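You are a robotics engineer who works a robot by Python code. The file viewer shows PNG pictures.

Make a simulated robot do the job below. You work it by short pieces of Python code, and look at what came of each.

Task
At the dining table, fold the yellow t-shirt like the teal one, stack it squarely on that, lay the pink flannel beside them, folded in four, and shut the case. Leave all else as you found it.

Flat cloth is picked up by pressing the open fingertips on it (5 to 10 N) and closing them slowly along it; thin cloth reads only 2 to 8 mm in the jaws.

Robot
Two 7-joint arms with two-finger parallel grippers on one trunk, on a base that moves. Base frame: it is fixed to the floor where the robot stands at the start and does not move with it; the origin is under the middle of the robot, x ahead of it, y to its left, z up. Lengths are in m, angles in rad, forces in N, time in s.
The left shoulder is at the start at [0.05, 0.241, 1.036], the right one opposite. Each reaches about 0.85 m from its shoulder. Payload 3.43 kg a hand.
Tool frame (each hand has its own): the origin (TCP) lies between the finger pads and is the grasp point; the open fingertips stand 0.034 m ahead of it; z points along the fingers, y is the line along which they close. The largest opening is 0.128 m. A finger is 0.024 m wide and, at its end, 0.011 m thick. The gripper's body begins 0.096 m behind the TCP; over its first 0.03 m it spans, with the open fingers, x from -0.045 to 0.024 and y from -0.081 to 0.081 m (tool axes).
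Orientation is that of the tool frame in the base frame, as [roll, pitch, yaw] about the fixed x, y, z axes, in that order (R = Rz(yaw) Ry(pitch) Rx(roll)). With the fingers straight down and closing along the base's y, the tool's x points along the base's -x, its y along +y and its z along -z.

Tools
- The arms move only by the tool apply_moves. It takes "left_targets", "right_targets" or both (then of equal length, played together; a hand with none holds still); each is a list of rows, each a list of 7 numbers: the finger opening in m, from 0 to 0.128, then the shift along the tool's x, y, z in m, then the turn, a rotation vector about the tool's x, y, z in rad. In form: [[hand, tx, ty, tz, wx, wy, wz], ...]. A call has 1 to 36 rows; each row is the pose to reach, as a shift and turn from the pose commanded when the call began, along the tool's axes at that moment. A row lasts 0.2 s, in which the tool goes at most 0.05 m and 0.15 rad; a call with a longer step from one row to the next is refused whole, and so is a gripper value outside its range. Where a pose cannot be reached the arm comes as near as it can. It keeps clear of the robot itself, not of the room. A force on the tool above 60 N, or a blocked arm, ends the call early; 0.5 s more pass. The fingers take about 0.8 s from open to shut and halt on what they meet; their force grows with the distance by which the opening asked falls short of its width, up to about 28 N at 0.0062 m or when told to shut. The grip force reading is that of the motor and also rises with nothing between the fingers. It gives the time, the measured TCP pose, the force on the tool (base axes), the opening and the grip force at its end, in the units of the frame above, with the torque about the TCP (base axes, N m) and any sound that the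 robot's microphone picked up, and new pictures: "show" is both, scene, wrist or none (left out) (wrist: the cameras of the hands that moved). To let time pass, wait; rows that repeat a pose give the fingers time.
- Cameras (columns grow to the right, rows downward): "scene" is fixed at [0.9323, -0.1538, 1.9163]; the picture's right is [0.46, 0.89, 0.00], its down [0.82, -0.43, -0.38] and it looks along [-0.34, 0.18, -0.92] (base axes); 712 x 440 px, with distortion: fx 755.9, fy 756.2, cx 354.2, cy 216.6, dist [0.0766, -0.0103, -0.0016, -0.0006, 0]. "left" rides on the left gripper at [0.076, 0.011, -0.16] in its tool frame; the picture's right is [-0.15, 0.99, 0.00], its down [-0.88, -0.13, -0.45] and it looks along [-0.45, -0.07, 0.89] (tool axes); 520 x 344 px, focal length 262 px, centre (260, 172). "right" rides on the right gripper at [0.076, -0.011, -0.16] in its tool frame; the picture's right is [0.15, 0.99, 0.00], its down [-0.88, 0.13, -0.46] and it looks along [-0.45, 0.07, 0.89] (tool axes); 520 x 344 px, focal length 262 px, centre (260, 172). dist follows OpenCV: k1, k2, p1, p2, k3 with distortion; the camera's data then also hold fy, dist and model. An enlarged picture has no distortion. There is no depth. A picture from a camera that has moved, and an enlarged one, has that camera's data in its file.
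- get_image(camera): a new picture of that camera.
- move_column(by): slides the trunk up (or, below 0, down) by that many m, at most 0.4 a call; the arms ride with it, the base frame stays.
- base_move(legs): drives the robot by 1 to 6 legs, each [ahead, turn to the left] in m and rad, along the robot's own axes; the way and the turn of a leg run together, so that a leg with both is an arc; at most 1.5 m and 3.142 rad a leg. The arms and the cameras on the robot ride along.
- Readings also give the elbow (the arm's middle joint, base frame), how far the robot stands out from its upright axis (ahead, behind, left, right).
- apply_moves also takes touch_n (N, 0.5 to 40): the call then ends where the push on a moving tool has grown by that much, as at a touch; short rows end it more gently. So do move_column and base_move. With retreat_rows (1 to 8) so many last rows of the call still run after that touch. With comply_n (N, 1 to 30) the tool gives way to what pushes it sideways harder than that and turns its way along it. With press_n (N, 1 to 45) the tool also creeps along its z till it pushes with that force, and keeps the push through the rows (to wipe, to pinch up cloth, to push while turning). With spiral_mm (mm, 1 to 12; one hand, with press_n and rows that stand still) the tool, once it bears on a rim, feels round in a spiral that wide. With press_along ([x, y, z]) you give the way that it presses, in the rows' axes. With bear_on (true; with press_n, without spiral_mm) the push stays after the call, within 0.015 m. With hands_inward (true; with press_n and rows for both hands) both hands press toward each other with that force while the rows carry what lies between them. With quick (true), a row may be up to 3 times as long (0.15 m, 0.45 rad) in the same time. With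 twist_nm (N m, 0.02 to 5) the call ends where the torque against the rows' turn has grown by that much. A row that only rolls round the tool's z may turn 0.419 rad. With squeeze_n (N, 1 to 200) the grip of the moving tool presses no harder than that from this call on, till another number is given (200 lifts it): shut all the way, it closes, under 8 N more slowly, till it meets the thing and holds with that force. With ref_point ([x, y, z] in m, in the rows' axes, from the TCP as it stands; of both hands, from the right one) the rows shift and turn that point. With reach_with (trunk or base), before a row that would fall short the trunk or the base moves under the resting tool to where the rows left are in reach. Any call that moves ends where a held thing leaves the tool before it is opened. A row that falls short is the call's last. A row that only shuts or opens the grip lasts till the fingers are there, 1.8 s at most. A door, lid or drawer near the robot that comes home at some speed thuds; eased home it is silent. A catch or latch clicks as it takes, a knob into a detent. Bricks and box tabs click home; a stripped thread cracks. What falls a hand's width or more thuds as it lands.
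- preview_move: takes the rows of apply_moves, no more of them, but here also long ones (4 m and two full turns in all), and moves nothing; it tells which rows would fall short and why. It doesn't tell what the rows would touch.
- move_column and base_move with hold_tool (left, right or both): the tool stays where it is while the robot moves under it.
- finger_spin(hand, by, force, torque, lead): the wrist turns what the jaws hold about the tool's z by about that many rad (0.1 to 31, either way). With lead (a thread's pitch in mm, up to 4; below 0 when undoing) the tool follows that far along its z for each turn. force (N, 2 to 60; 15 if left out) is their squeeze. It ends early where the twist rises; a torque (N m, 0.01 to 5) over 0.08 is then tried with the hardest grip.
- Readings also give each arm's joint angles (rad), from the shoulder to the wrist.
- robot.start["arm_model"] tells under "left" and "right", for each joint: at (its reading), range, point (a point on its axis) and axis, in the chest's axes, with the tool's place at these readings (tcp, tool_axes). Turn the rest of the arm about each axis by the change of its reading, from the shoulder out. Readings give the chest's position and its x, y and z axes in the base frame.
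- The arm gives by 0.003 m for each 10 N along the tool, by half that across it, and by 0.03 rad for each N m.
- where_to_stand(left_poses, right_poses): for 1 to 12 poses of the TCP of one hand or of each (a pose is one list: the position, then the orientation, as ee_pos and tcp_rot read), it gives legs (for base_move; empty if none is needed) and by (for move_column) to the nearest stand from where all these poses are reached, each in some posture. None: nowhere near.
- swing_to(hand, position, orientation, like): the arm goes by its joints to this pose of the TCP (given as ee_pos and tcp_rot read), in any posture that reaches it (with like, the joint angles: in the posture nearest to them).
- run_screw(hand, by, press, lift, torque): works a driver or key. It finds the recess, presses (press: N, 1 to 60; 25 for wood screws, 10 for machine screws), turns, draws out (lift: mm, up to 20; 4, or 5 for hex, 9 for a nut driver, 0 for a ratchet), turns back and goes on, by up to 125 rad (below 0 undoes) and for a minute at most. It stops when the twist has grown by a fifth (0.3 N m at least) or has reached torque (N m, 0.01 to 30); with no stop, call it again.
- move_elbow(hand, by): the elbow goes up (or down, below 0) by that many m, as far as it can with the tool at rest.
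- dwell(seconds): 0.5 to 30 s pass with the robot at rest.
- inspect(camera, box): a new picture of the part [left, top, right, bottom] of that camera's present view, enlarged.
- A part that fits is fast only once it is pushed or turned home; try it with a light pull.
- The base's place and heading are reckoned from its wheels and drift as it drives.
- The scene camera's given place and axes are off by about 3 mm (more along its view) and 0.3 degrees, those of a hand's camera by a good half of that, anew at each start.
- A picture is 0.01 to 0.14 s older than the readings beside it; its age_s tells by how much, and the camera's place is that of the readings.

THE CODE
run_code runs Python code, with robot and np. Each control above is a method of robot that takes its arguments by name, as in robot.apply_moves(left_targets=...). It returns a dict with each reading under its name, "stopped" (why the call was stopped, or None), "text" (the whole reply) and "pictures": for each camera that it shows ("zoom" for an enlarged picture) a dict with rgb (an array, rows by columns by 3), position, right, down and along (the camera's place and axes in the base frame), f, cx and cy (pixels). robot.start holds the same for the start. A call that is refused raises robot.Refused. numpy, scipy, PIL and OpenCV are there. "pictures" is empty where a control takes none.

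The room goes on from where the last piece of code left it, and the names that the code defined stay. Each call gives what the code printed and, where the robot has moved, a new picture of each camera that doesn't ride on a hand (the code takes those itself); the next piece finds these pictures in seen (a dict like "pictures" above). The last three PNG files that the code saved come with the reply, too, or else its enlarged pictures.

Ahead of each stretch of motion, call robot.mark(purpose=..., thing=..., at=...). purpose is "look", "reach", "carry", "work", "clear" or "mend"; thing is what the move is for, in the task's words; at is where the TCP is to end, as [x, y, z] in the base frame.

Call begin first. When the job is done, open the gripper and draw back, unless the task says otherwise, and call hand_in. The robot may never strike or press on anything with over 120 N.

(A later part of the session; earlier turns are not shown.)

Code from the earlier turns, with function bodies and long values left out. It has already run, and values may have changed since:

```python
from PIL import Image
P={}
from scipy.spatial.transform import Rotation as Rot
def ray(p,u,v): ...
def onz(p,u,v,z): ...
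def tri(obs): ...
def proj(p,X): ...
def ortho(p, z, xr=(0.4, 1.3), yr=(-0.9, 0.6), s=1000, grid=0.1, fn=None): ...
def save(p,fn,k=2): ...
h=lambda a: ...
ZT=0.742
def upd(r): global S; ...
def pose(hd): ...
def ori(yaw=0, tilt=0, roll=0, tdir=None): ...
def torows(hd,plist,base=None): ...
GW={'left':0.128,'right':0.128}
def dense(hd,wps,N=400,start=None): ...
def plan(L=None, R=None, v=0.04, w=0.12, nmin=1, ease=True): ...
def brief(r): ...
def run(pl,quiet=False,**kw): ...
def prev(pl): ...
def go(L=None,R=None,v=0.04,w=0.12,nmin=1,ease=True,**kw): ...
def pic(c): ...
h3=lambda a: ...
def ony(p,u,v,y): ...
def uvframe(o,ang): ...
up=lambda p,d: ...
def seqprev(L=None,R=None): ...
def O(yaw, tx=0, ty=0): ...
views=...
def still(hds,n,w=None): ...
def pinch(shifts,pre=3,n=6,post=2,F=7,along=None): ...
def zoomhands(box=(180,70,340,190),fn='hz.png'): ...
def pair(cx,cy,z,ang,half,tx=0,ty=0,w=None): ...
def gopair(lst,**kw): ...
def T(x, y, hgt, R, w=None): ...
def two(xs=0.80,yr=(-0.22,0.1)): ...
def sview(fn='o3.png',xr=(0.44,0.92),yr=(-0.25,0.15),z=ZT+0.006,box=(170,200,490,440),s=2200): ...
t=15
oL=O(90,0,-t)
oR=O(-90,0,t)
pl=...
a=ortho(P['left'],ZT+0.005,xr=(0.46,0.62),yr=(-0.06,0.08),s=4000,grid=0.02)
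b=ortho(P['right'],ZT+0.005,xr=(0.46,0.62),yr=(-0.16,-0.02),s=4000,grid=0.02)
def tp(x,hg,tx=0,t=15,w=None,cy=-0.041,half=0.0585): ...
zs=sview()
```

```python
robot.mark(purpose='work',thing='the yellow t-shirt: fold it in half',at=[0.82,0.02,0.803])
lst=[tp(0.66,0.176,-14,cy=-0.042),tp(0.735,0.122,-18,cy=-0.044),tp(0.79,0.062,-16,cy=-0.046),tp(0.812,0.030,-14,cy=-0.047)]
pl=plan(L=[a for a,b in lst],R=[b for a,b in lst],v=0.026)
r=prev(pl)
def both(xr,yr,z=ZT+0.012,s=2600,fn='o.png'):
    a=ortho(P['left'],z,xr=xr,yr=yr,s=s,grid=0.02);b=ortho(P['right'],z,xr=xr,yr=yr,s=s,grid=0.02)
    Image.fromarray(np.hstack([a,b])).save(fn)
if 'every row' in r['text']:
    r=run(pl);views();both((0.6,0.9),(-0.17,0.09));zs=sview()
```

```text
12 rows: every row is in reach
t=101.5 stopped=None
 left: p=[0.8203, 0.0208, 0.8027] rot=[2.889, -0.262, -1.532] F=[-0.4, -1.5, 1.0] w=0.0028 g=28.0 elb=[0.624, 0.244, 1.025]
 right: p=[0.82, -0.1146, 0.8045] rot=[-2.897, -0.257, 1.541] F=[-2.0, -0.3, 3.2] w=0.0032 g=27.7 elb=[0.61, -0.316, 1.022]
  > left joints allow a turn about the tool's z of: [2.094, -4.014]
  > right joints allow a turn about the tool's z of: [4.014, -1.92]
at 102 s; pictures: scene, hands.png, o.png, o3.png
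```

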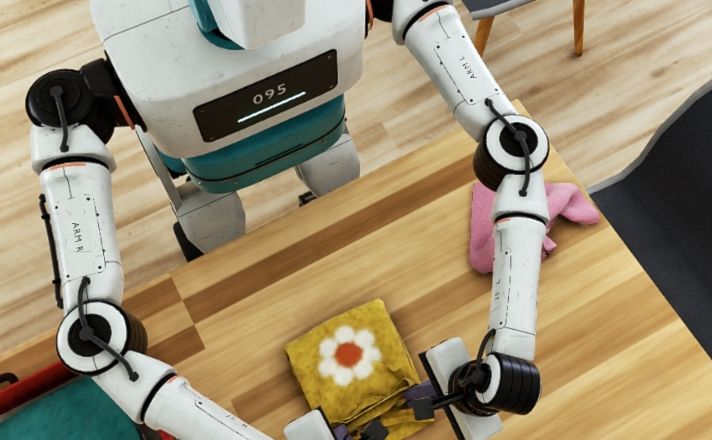

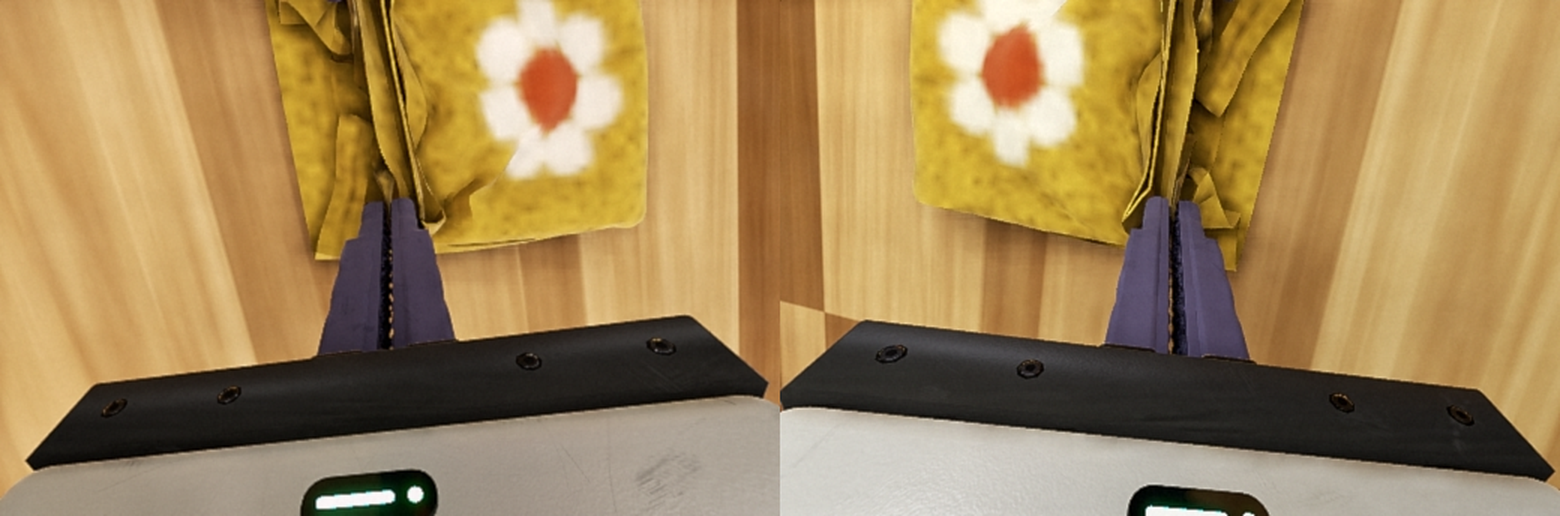

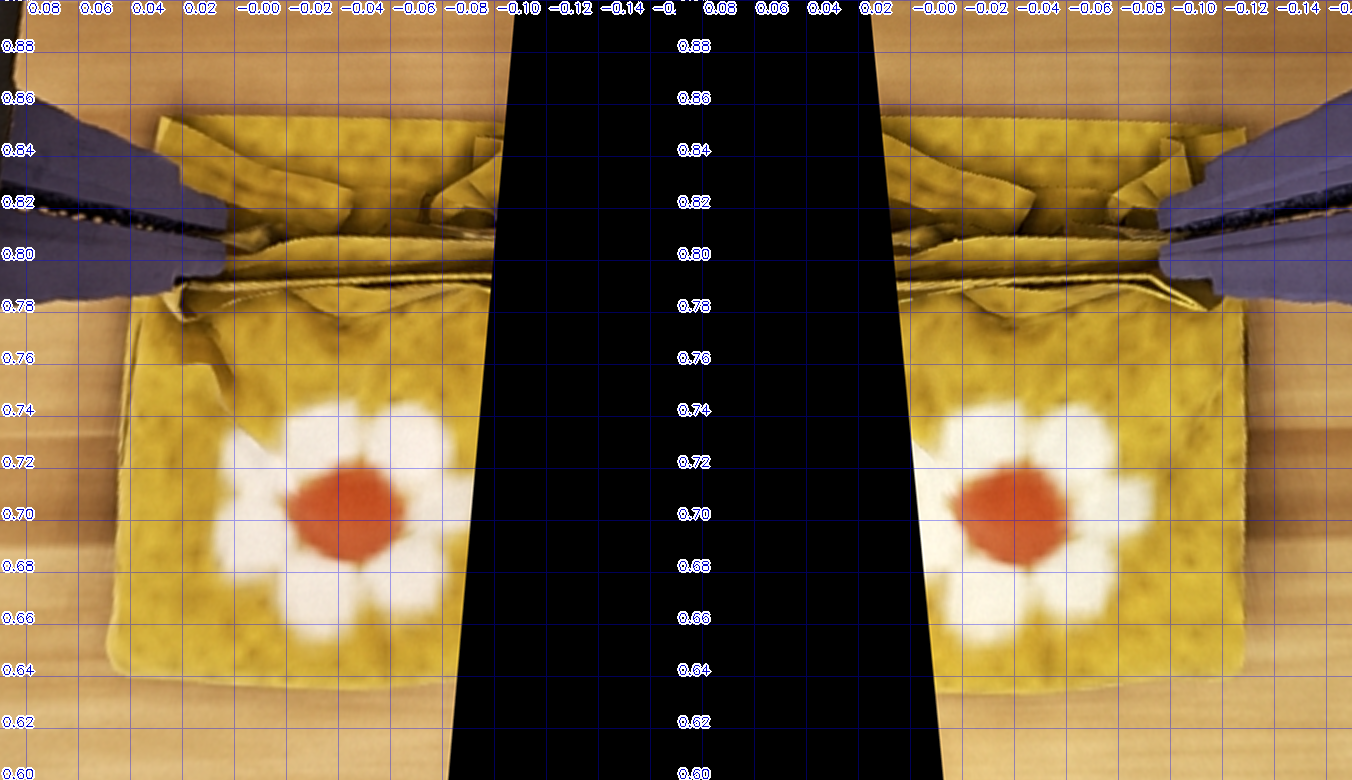

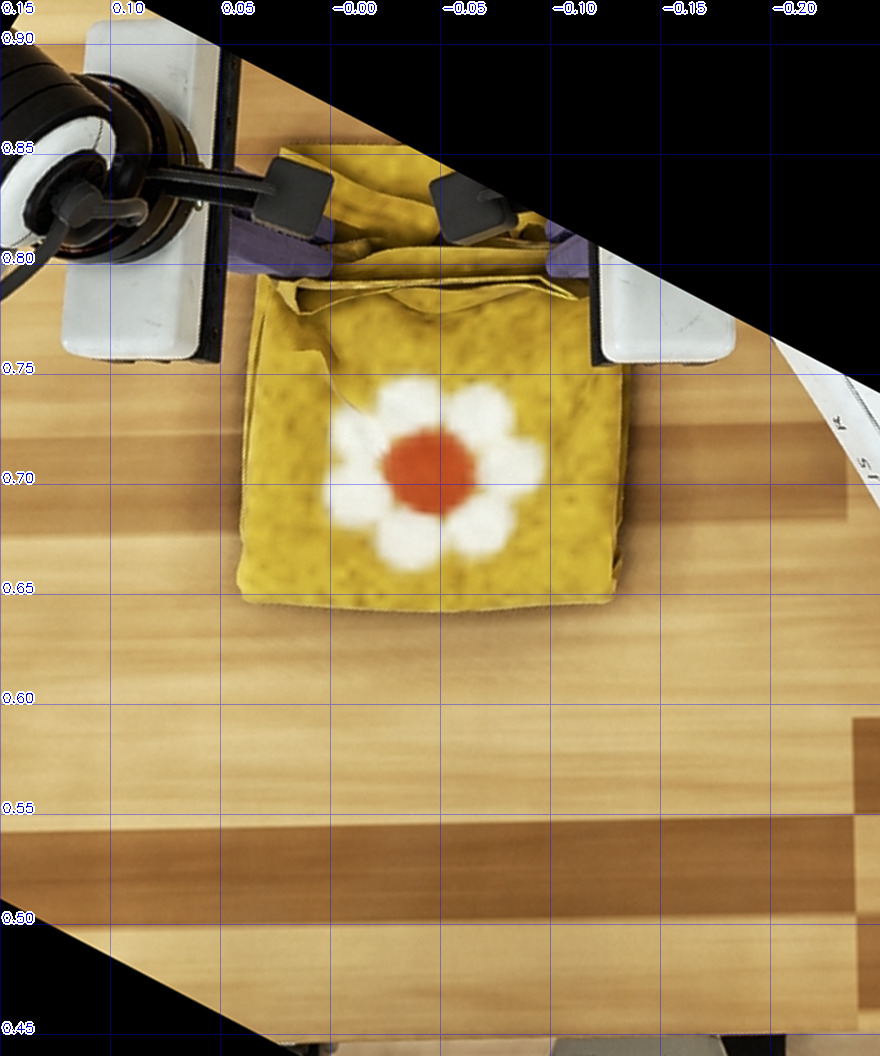

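```python
robot.mark(purpose='clear',thing='the yellow t-shirt',at=[0.85,0.02,0.84])
r=gopair([tp(0.824,0.031,-10,cy=-0.047,w=0.04)],nmin=4,quiet=True)
zoomhands((130,0,400,200),'hz0.png')
r=gopair([tp(0.858,0.034,0,cy=-0.047),tp(0.85,0.085,3,cy=-0.047)],v=0.02)
views();both((0.6,0.9),(-0.17,0.09))
```

```text
t=105.6 stopped=None
 left: p=[0.8482, 0.0205, 0.8596] rot=[-3.086, -0.265, -1.578] F=[0.8, 0.2, -1.5] w=0.0402 g=0.0 elb=[0.619, 0.29, 1.063]
 right: p=[0.8483, -0.1153, 0.8603] rot=[3.086, -0.265, 1.576] F=[0.3, 0.6, -0.4] w=0.0402 g=0.1 elb=[0.597, -0.357, 1.055]
  > left joints allow a turn about the tool's z of: [2.269, -3.84]
  > right joints allow a turn about the tool's z of: [3.84, -2.094]
at 106 s; pictures: scene, hz0.png, hands.png, o.png
```

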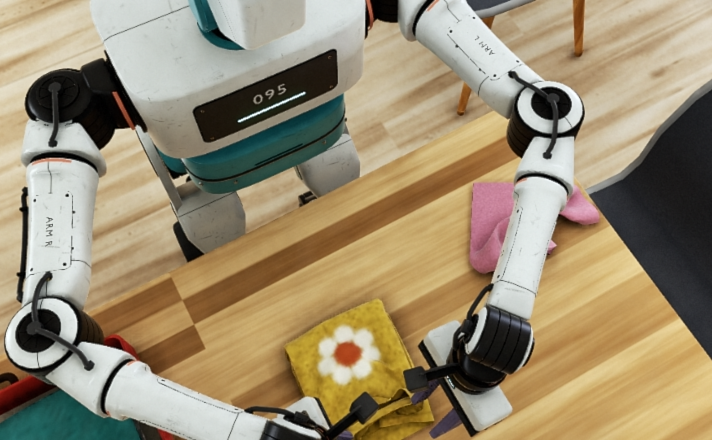

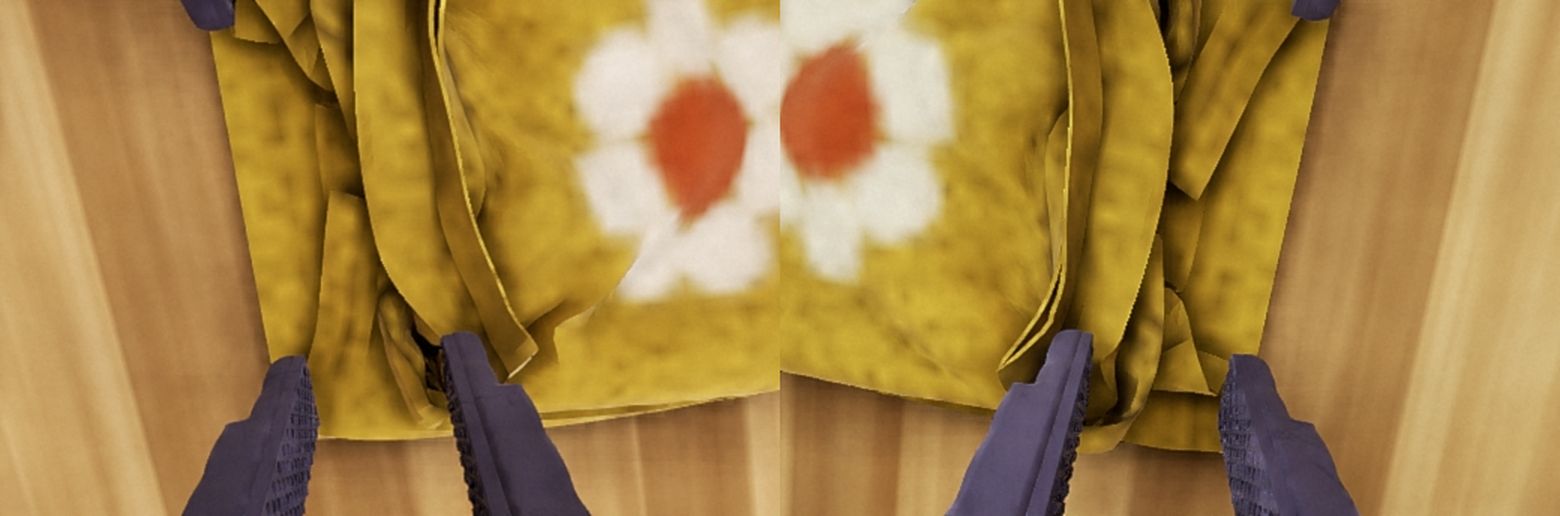

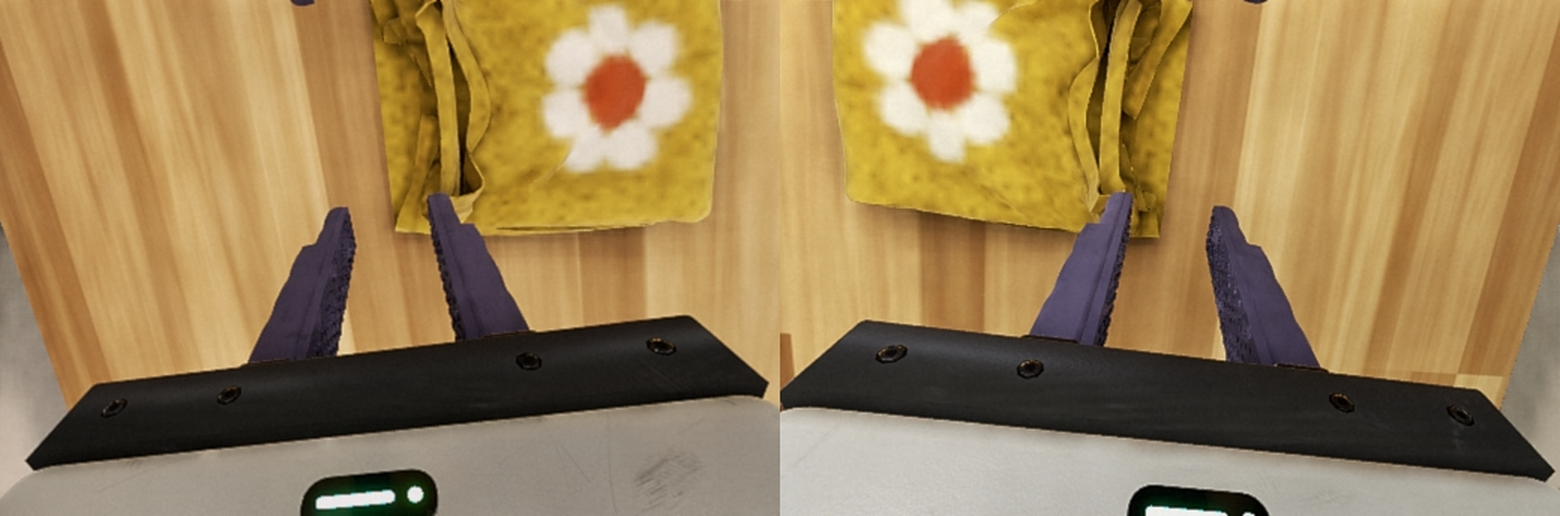

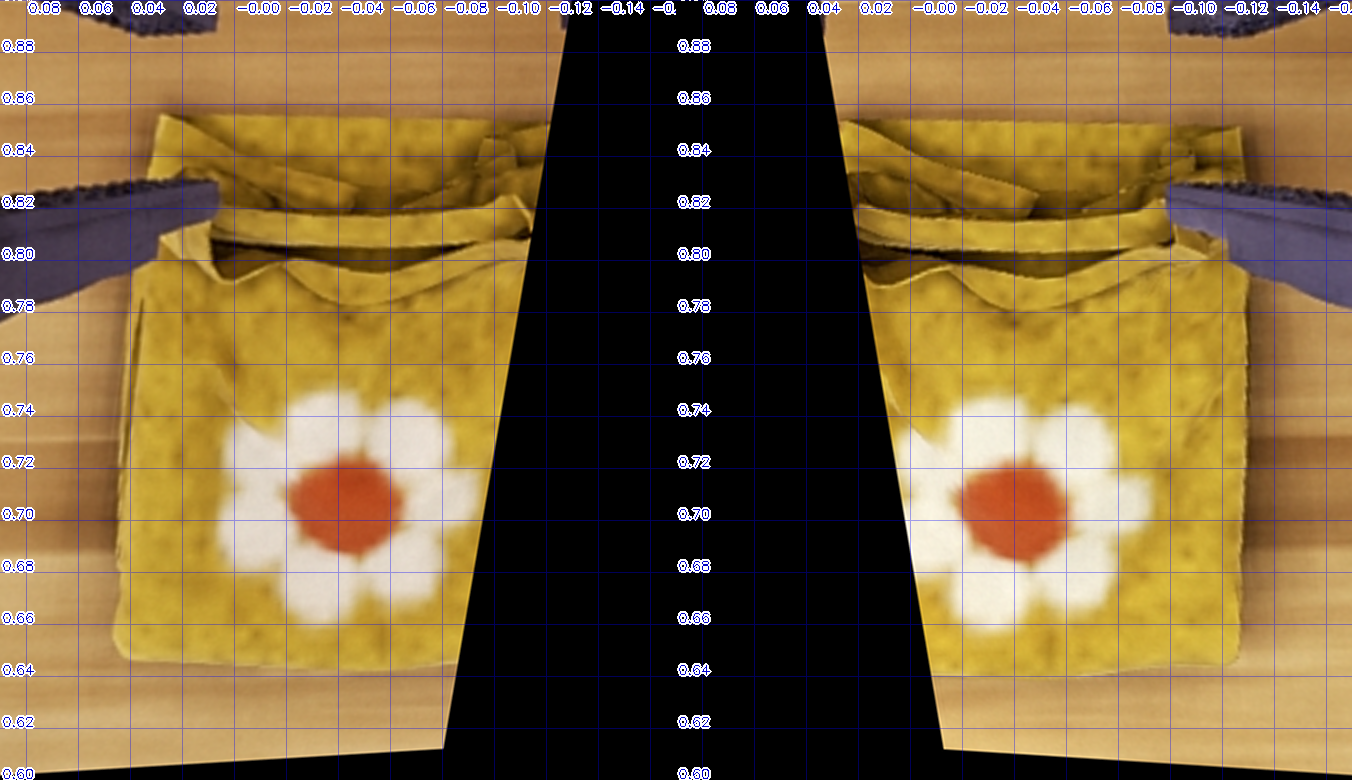

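```python
robot.mark(purpose='reach',thing='the folded yellow t-shirt, its fold edge',at=[0.669,0.027,0.78])
r=gopair([tp(0.76,0.09,0,cy=-0.042,w=0.036),tp(0.669,0.055,0,cy=-0.0395)],v=0.04)
views();both((0.6,0.9),(-0.17,0.09),z=ZT+0.015)
def rotabout(wp,deg,c0=(0.26,-0.002)):
    Rz=Rot.from_euler('z',deg,degrees=True);c3=np.array([c0[0],c0[1],0])
    return (Rz.apply(wp[0]-c3)+c3,Rz*wp[1],wp[2])
def tpa(x,y,hg,ang,tx=0,tl=15,tr=15,w=None,half=0.0585):
    F,u,v=uvframe((x,y),ang);Rz=Rot.from_euler('z',ang,degrees=True)
    a=F(0,half,0);b=F(0,-half,0)
    return T(a[0],a[1],hg,Rz*O(90,tx,-tl),w),T(b[0],b[1],hg,Rz*O(-90,tx,tr),w)
for turn,tl,tr in [(28,15,15),(28,24,10),(32,20,12)]:
    lst=[tp(0.68,0.29,0)]+[tuple(rotabout(q,turn) for q in pp) for pp in [tpa(0.775,-0.451,0.29,2,22,tl,tr),tpa(0.775,-0.451,0.235,2,22,tl,tr),tpa(0.69,-0.452,0.15,2,18,tl,tr),tpa(0.605,-0.454,0.055,2,10,tl,tr)]]
    print(turn,tl,tr);seqprev(L=[a[:2] for a,b in lst],R=[b[:2] for a,b in lst])
```

```text
t=107.3 stopped=None
 left: p=[0.6686, 0.0278, 0.8301] rot=[-3.142, -0.262, -1.569] F=[0.1, 0.2, 0.3] w=0.0372 g=0.0 elb=[0.591, 0.379, 1.059]
 right: p=[0.6687, -0.1062, 0.8304] rot=[3.135, -0.26, 1.567] F=[0.4, -0.3, 2.2] w=0.0372 g=0.1 elb=[0.546, -0.442, 1.046]
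  > left joints allow a turn about the tool's z of: [2.793, -3.84]
  > right joints allow a turn about the tool's z of: [3.316, -2.618]
28 15 15
left hand would fall short: row 2, 3 (row 2: the arm would meet the robot's body; short by 0.03 m and 0.087 rad; no clear posture reaches the last pose from here; it does with the tool turned by [-0.489, 0.122, -0.157] rad about the base axes; with reach_with the robot looks for a place from which the rows are in reach)
right hand would fall short: row 2, 3 (row 2: the arm is stretched; short by 0.046 m and 0.087 rad; another posture of the arm reaches the last pose; with reach_with the robot looks for a place from which the rows are in reach)
28 24 10
right hand would fall short: row 2, 3 (row 2: the arm is stretched; short by 0.034 m and 0.07 rad; another posture of the arm reaches the last pose; with reach_with the robot looks for a place from which the rows are in reach)
32 20 12
right hand would fall short: row 2, 3 (row 2: the arm is stretched; short by 0.057 m and 0.122 rad; another posture of the arm reaches the last pose; with reach_with the robot looks for a place from which the rows are in reach)
at 107 s; pictures: scene, hands.png, o.png
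```

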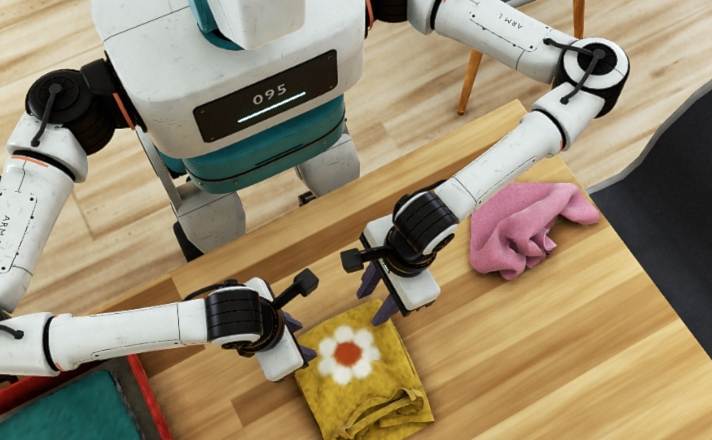

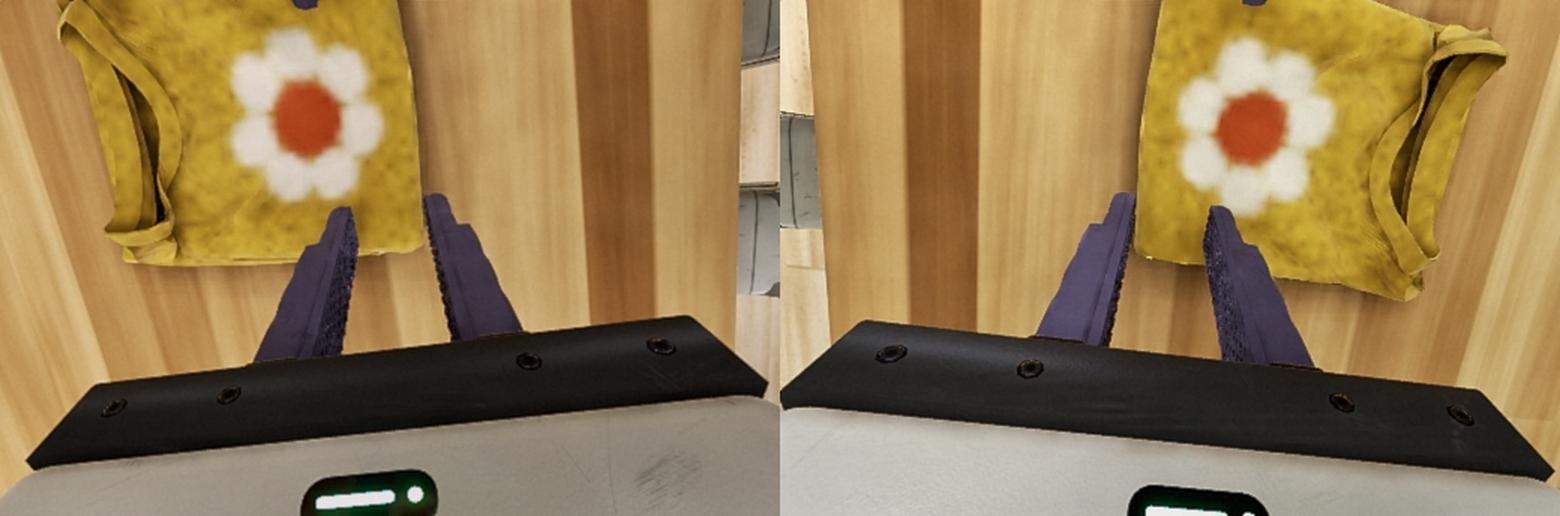

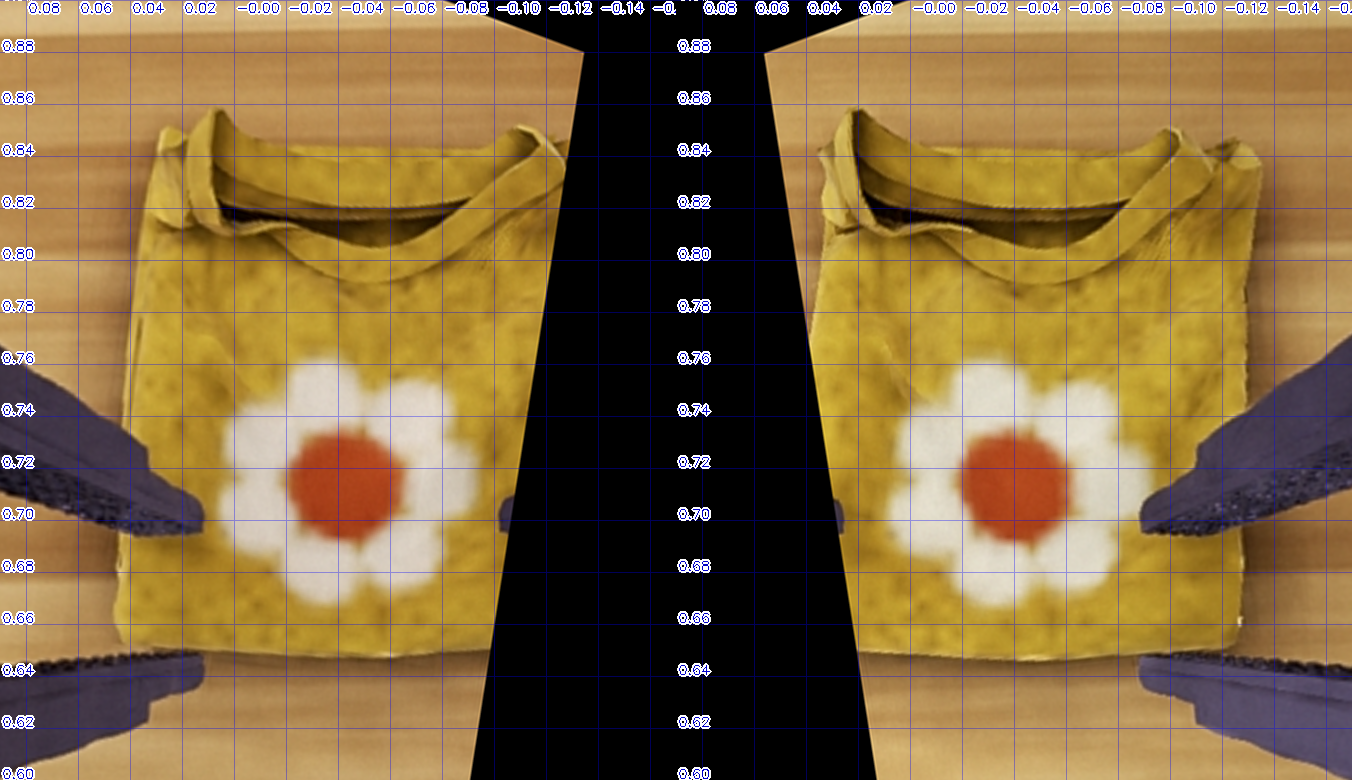

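```python
for turn,tl,tr,tx,dz in [(24,26,6,34,0),(26,24,8,38,0),(22,28,4,34,0),(24,26,6,30,0.08)]:
    lst=[tp(0.68,0.29,0)]+[tuple(rotabout(q,turn) for q in pp) for pp in [tpa(0.66,-0.33,0.29,-12,15,tl-5,tr+5),tpa(0.785,-0.451,0.27,2,tx,tl,tr),tpa(0.775,-0.451,0.225,2,tx,tl,tr),tpa(0.69,-0.452,0.15,2,tx-8,tl,tr),tpa(0.605,-0.454,0.055,2,12,tl,tr)]]
    print(turn,tl,tr,tx,dz);seqprev(L=[(up(a[0],-dz),a[1]) for a,b in lst],R=[(up(b[0],-dz),b[1]) for a,b in lst])
```

```text
24 26 6 34 0
every row is in reach
26 24 8 38 0
every row is in reach
22 28 4 34 0
every row is in reach
24 26 6 30 0.08
every row is in reach
at 107 s; pictures: scene
```

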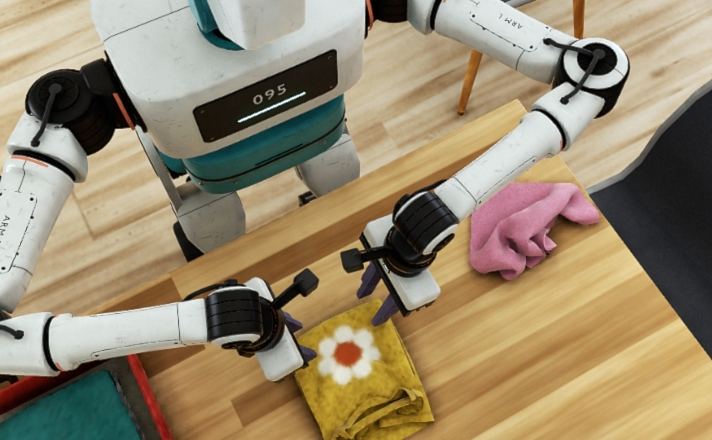

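```python
r=gopair([tp(0.675,0.011,0,cy=-0.041)],v=0.015,quiet=True)
GW['left']=GW['right']=0.036
r=pinch({'left':[0.012,0,0],'right':[0.012,0,0]},pre=6,n=6,post=3,F=9)
views();zoomhands()
```

```text
t=112.6 stopped=None
 left: p=[0.6867, 0.0243, 0.7837] rot=[-3.142, -0.265, -1.576] F=[-3.6, 0.8, 8.6] w=0.0088 g=27.6 elb=[0.595, 0.371, 1.032]
 right: p=[0.6849, -0.1066, 0.7837] rot=[-3.133, -0.262, 1.576] F=[-4.4, 0.0, 9.8] w=0.0072 g=11.6 elb=[0.552, -0.435, 1.022]
  > left joints allow a turn about the tool's z of: [2.618, -3.316]
  > right joints allow a turn about the tool's z of: [3.491, -2.443]
at 113 s; pictures: scene, hands.png, hz.png
```

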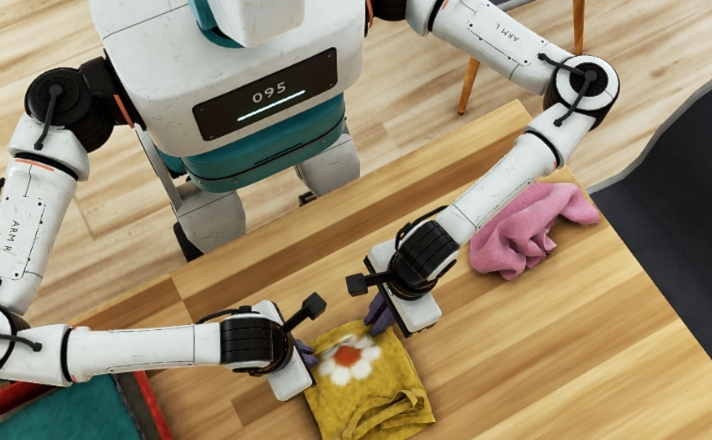

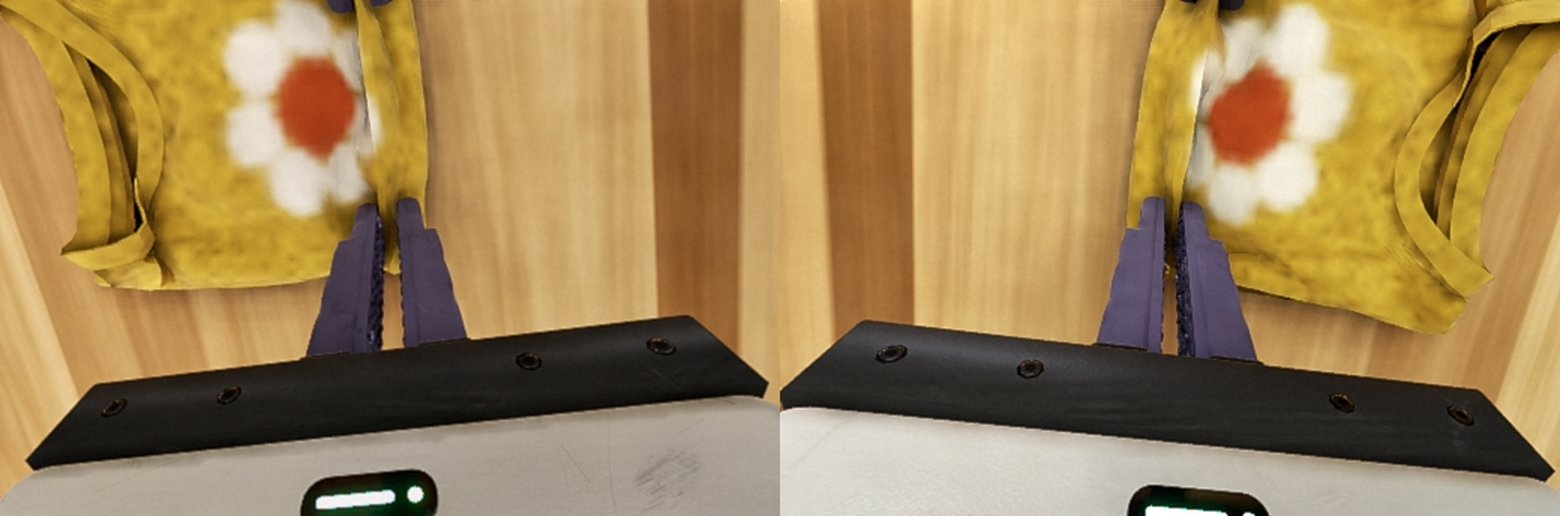

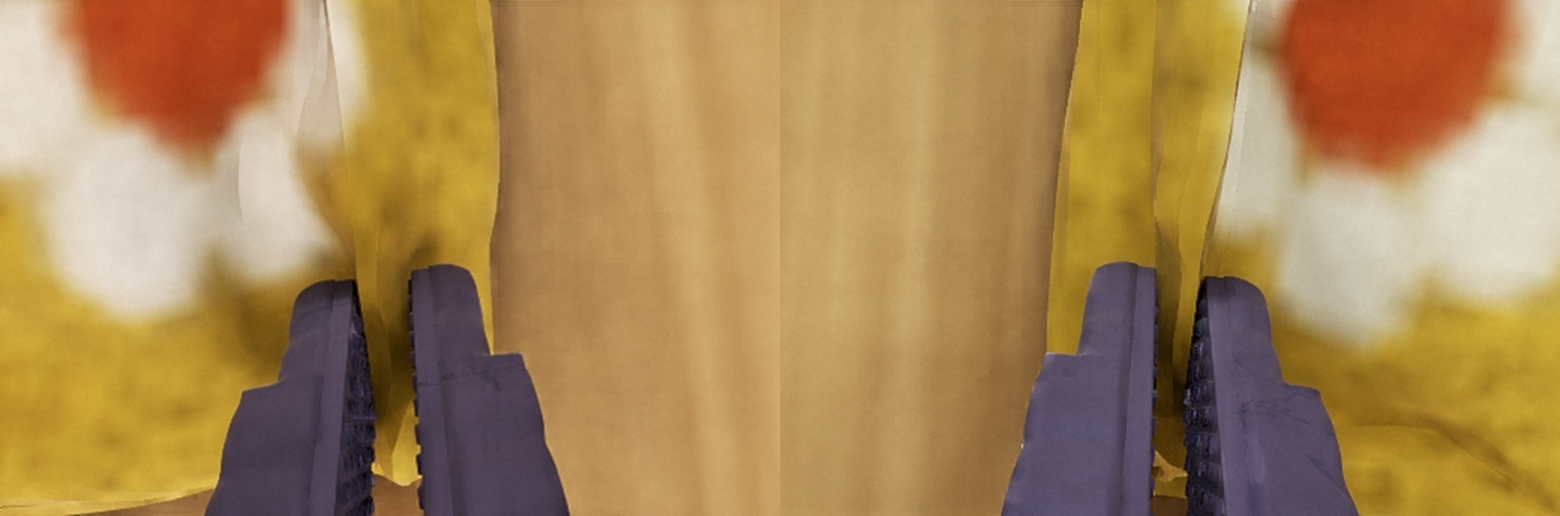

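```python
robot.mark(purpose='carry',thing='the folded yellow t-shirt',at=[0.605,-0.38,0.83])
r=gopair([tp(0.70,0.06,4,cy=-0.041),tp(0.74,0.17,14,cy=-0.041),tp(0.75,0.29,22,cy=-0.041)],v=0.03)
views();zs=robot.inspect(camera='scene',box=[200,230,500,440])['pictures']['zoom'];save(zs,'z0.png',2)
```

```text
t=115.4 stopped=None
 left: p=[0.7384, 0.0252, 1.0583] rot=[-2.751, -0.253, -1.62] F=[-1.6, 0.6, -2.4] w=0.008 g=24.7 elb=[0.571, 0.355, 1.167]
 right: p=[0.7387, -0.1093, 1.059] rot=[2.751, -0.258, 1.616] F=[-1.2, 1.2, -2.0] w=0.005 g=27.3 elb=[0.542, -0.418, 1.142]
  > left joints allow a turn about the tool's z of: [2.618, -3.316]
  > right joints allow a turn about the tool's z of: [3.491, -2.618]
at 116 s; pictures: scene, hands.png, z0.png
```

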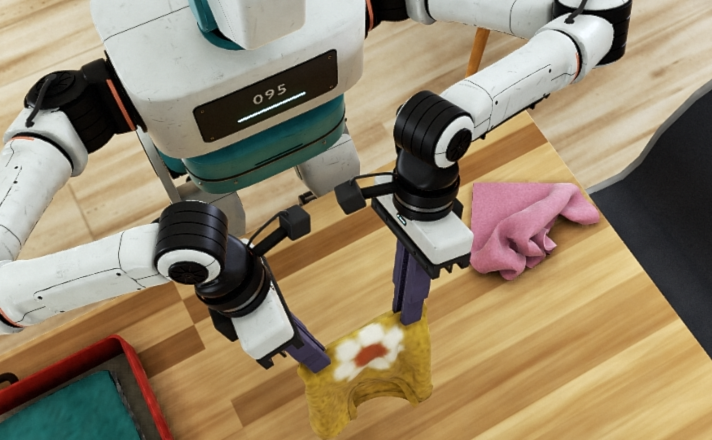

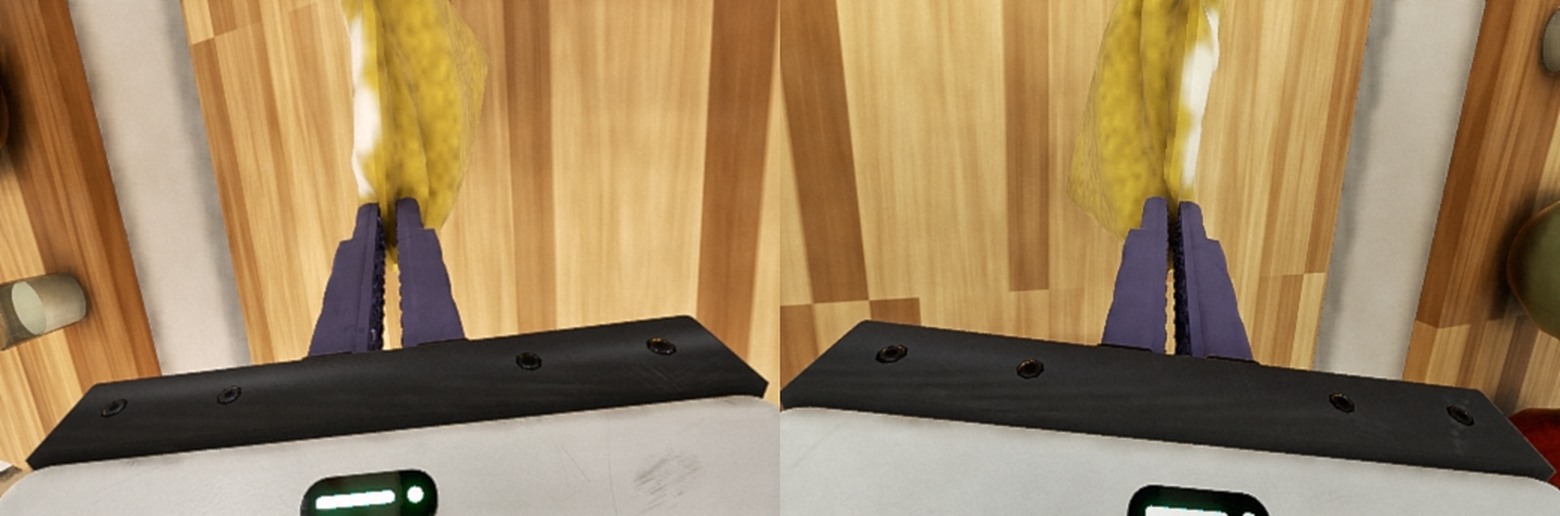

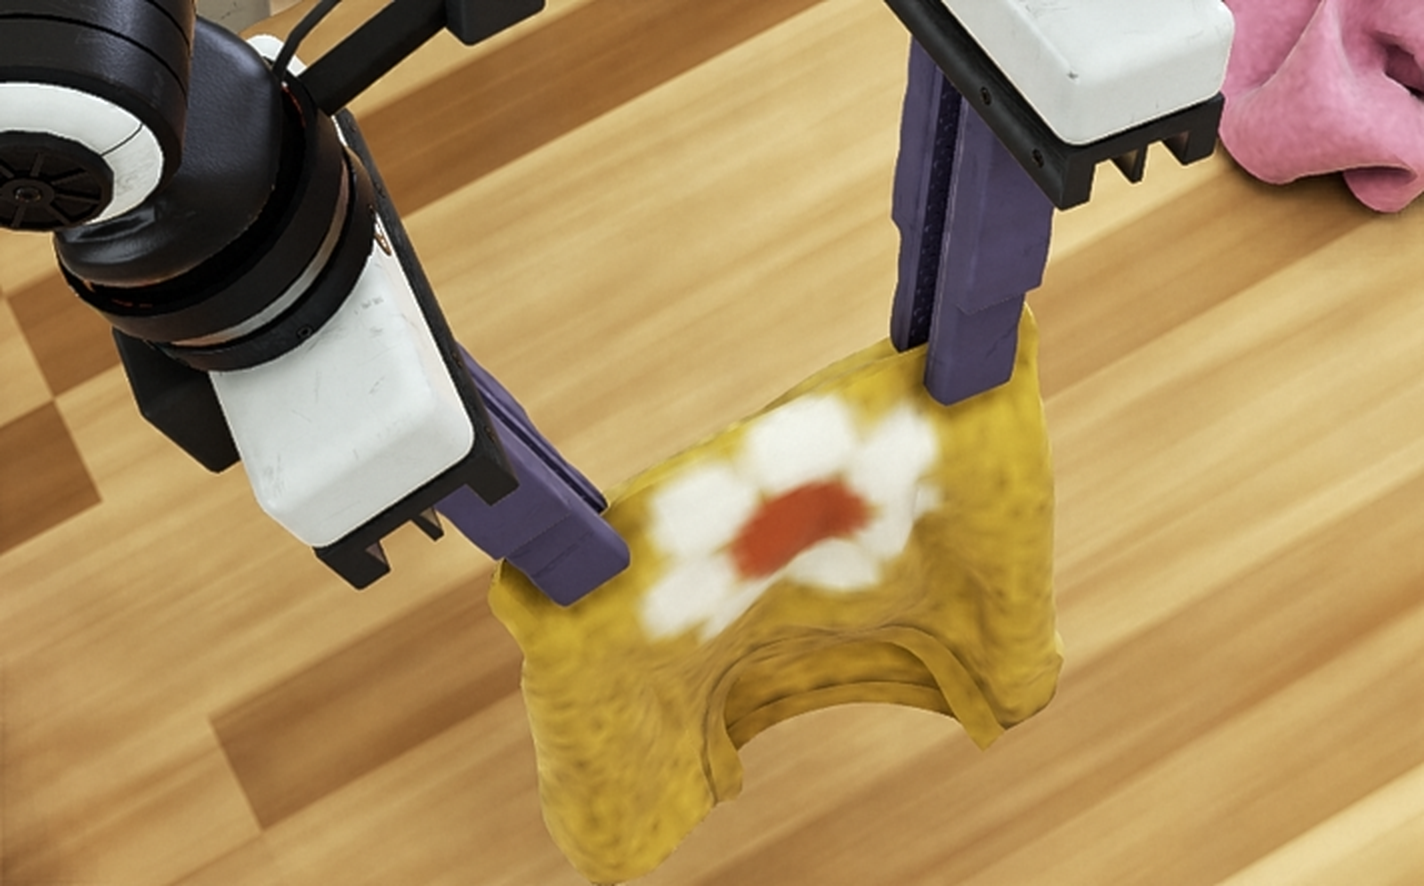

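```python
za=robot.inspect(camera='left',box=[190,0,380,170])['pictures']['zoom'];zb=robot.inspect(camera='right',box=[150,0,340,170])['pictures']['zoom']
from PIL import ImageEnhance
im=Image.fromarray(np.hstack([za['rgb'],zb['rgb']])).resize((1560,516),Image.LANCZOS);im.save('hz.png')
for hg in (0.29,0.2,0.12,0.07):
    print(hg,[np.round(np.array(proj(za,[0.735,y,ZT+hg]))*1.5) for y in (0.03,-0.04)],[np.round(np.array(proj(zb,[0.735,y,ZT+hg]))*1.5+[780,0]) for y in (-0.04,-0.12)])
for uv in [(990,748),(720,805)]:
    o,d=ray(zs,h(uv[0]),h(uv[1]));print([o+d*(ZT+hg-o[2])/d[2] for hg in (0.1,0.13)])
```

```text
0.29 [array([372., 494.]), array([349., 199.])] [array([1182.,  186.]), array([1157.,  523.])]
0.2 [array([459., 442.]), array([448., 232.])] [array([1082.,  225.]), array([1071.,  464.])]
0.12 [array([503., 415.]), array([496., 249.])] [array([1034.,  244.]), array([1027.,  434.])]
0.07 [array([522., 403.]), array([517., 256.])] [array([1013.,  252.]), array([1007.,  421.])]
[array([ 0.8322, -0.0047,  0.842 ]), array([ 0.835 , -0.0089,  0.872 ])]
[array([ 0.8071, -0.0917,  0.842 ]), array([ 0.8106, -0.0935,  0.872 ])]
at 116 s; pictures: hz.png
```

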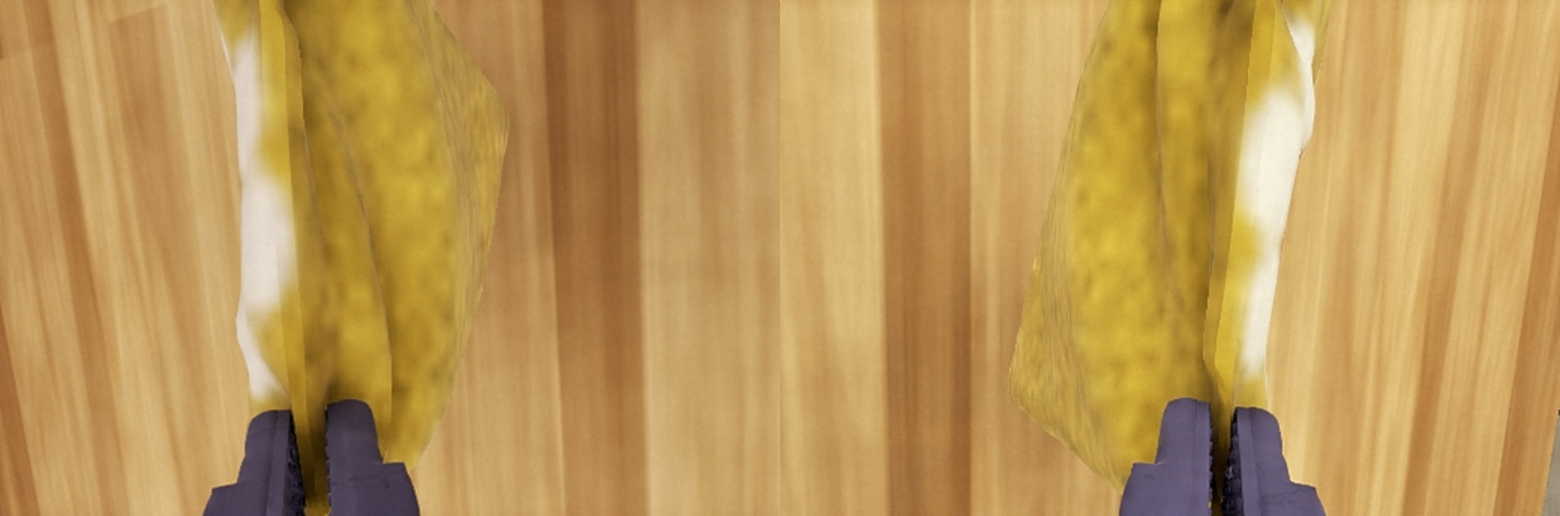

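```python
print(tri([(za,510/1.5,120/1.5),(zb,(1010-780)/1.5,392/1.5)]))
print(tri([(zs,h(808),h(530)),(za,250/1.5,100/1.5)]))
zs2=robot.inspect(camera='scene',box=[280,290,450,440])['pictures']['zoom'];save(zs2,'z0.png',2)
```

```text
(array([ 0.7424, -0.1087,  0.7746]), [0.0, 0.0])
(array([ 0.7672, -0.0566,  1.0274]), [0.0125, 0.0125])
at 116 s; pictures: z0.png
```

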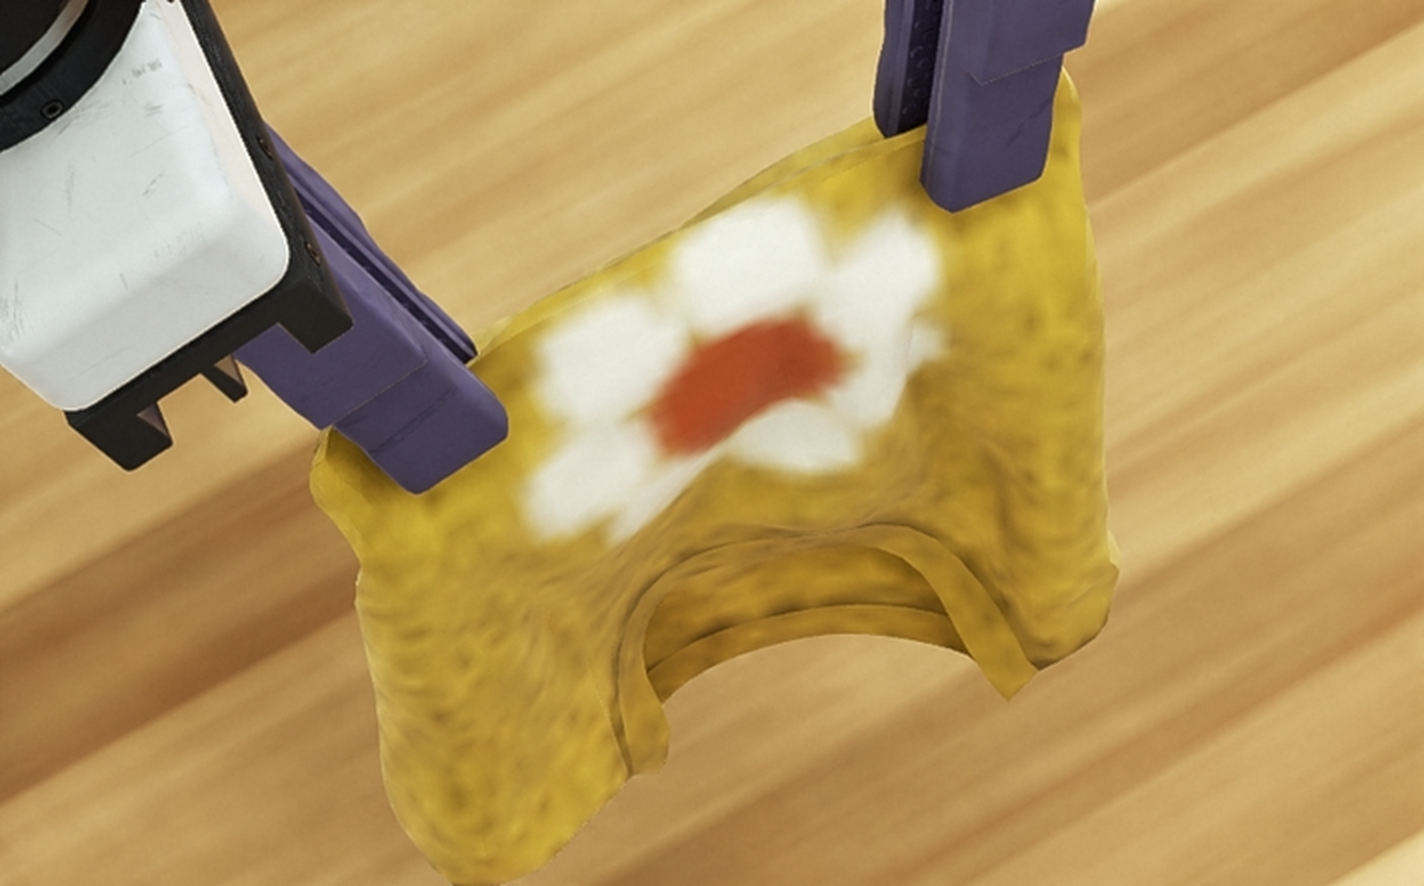

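```python
r=upd(robot.move_column(by=0.07));
r=upd(robot.base_move(legs=[[0.0,-0.44]]));brief(r);print(r['robot x, y, heading'],r['chest position'])
views()
zs=robot.inspect(camera='scene',box=[0,250,330,440])['pictures']['zoom'];save(zs,'z0.png',2)
```

```text
t=119.5 stopped=None
 left: p=[0.7042, -0.1801, 1.1283] rot=[-2.751, -0.255, -2.058] F=[-0.2, 0.2, -0.8] w=0.0076 g=23.8 elb=[0.692, 0.19, 1.238]
 right: p=[0.6468, -0.3012, 1.129] rot=[2.751, -0.257, 1.178] F=[-0.6, -0.1, 0.8] w=0.0048 g=28.2 elb=[0.337, -0.497, 1.213]
[0.2605, 0.0011, -0.45] [0.2617, 0.0001, 1.1056]
at 120 s; pictures: scene, hands.png, z0.png
```

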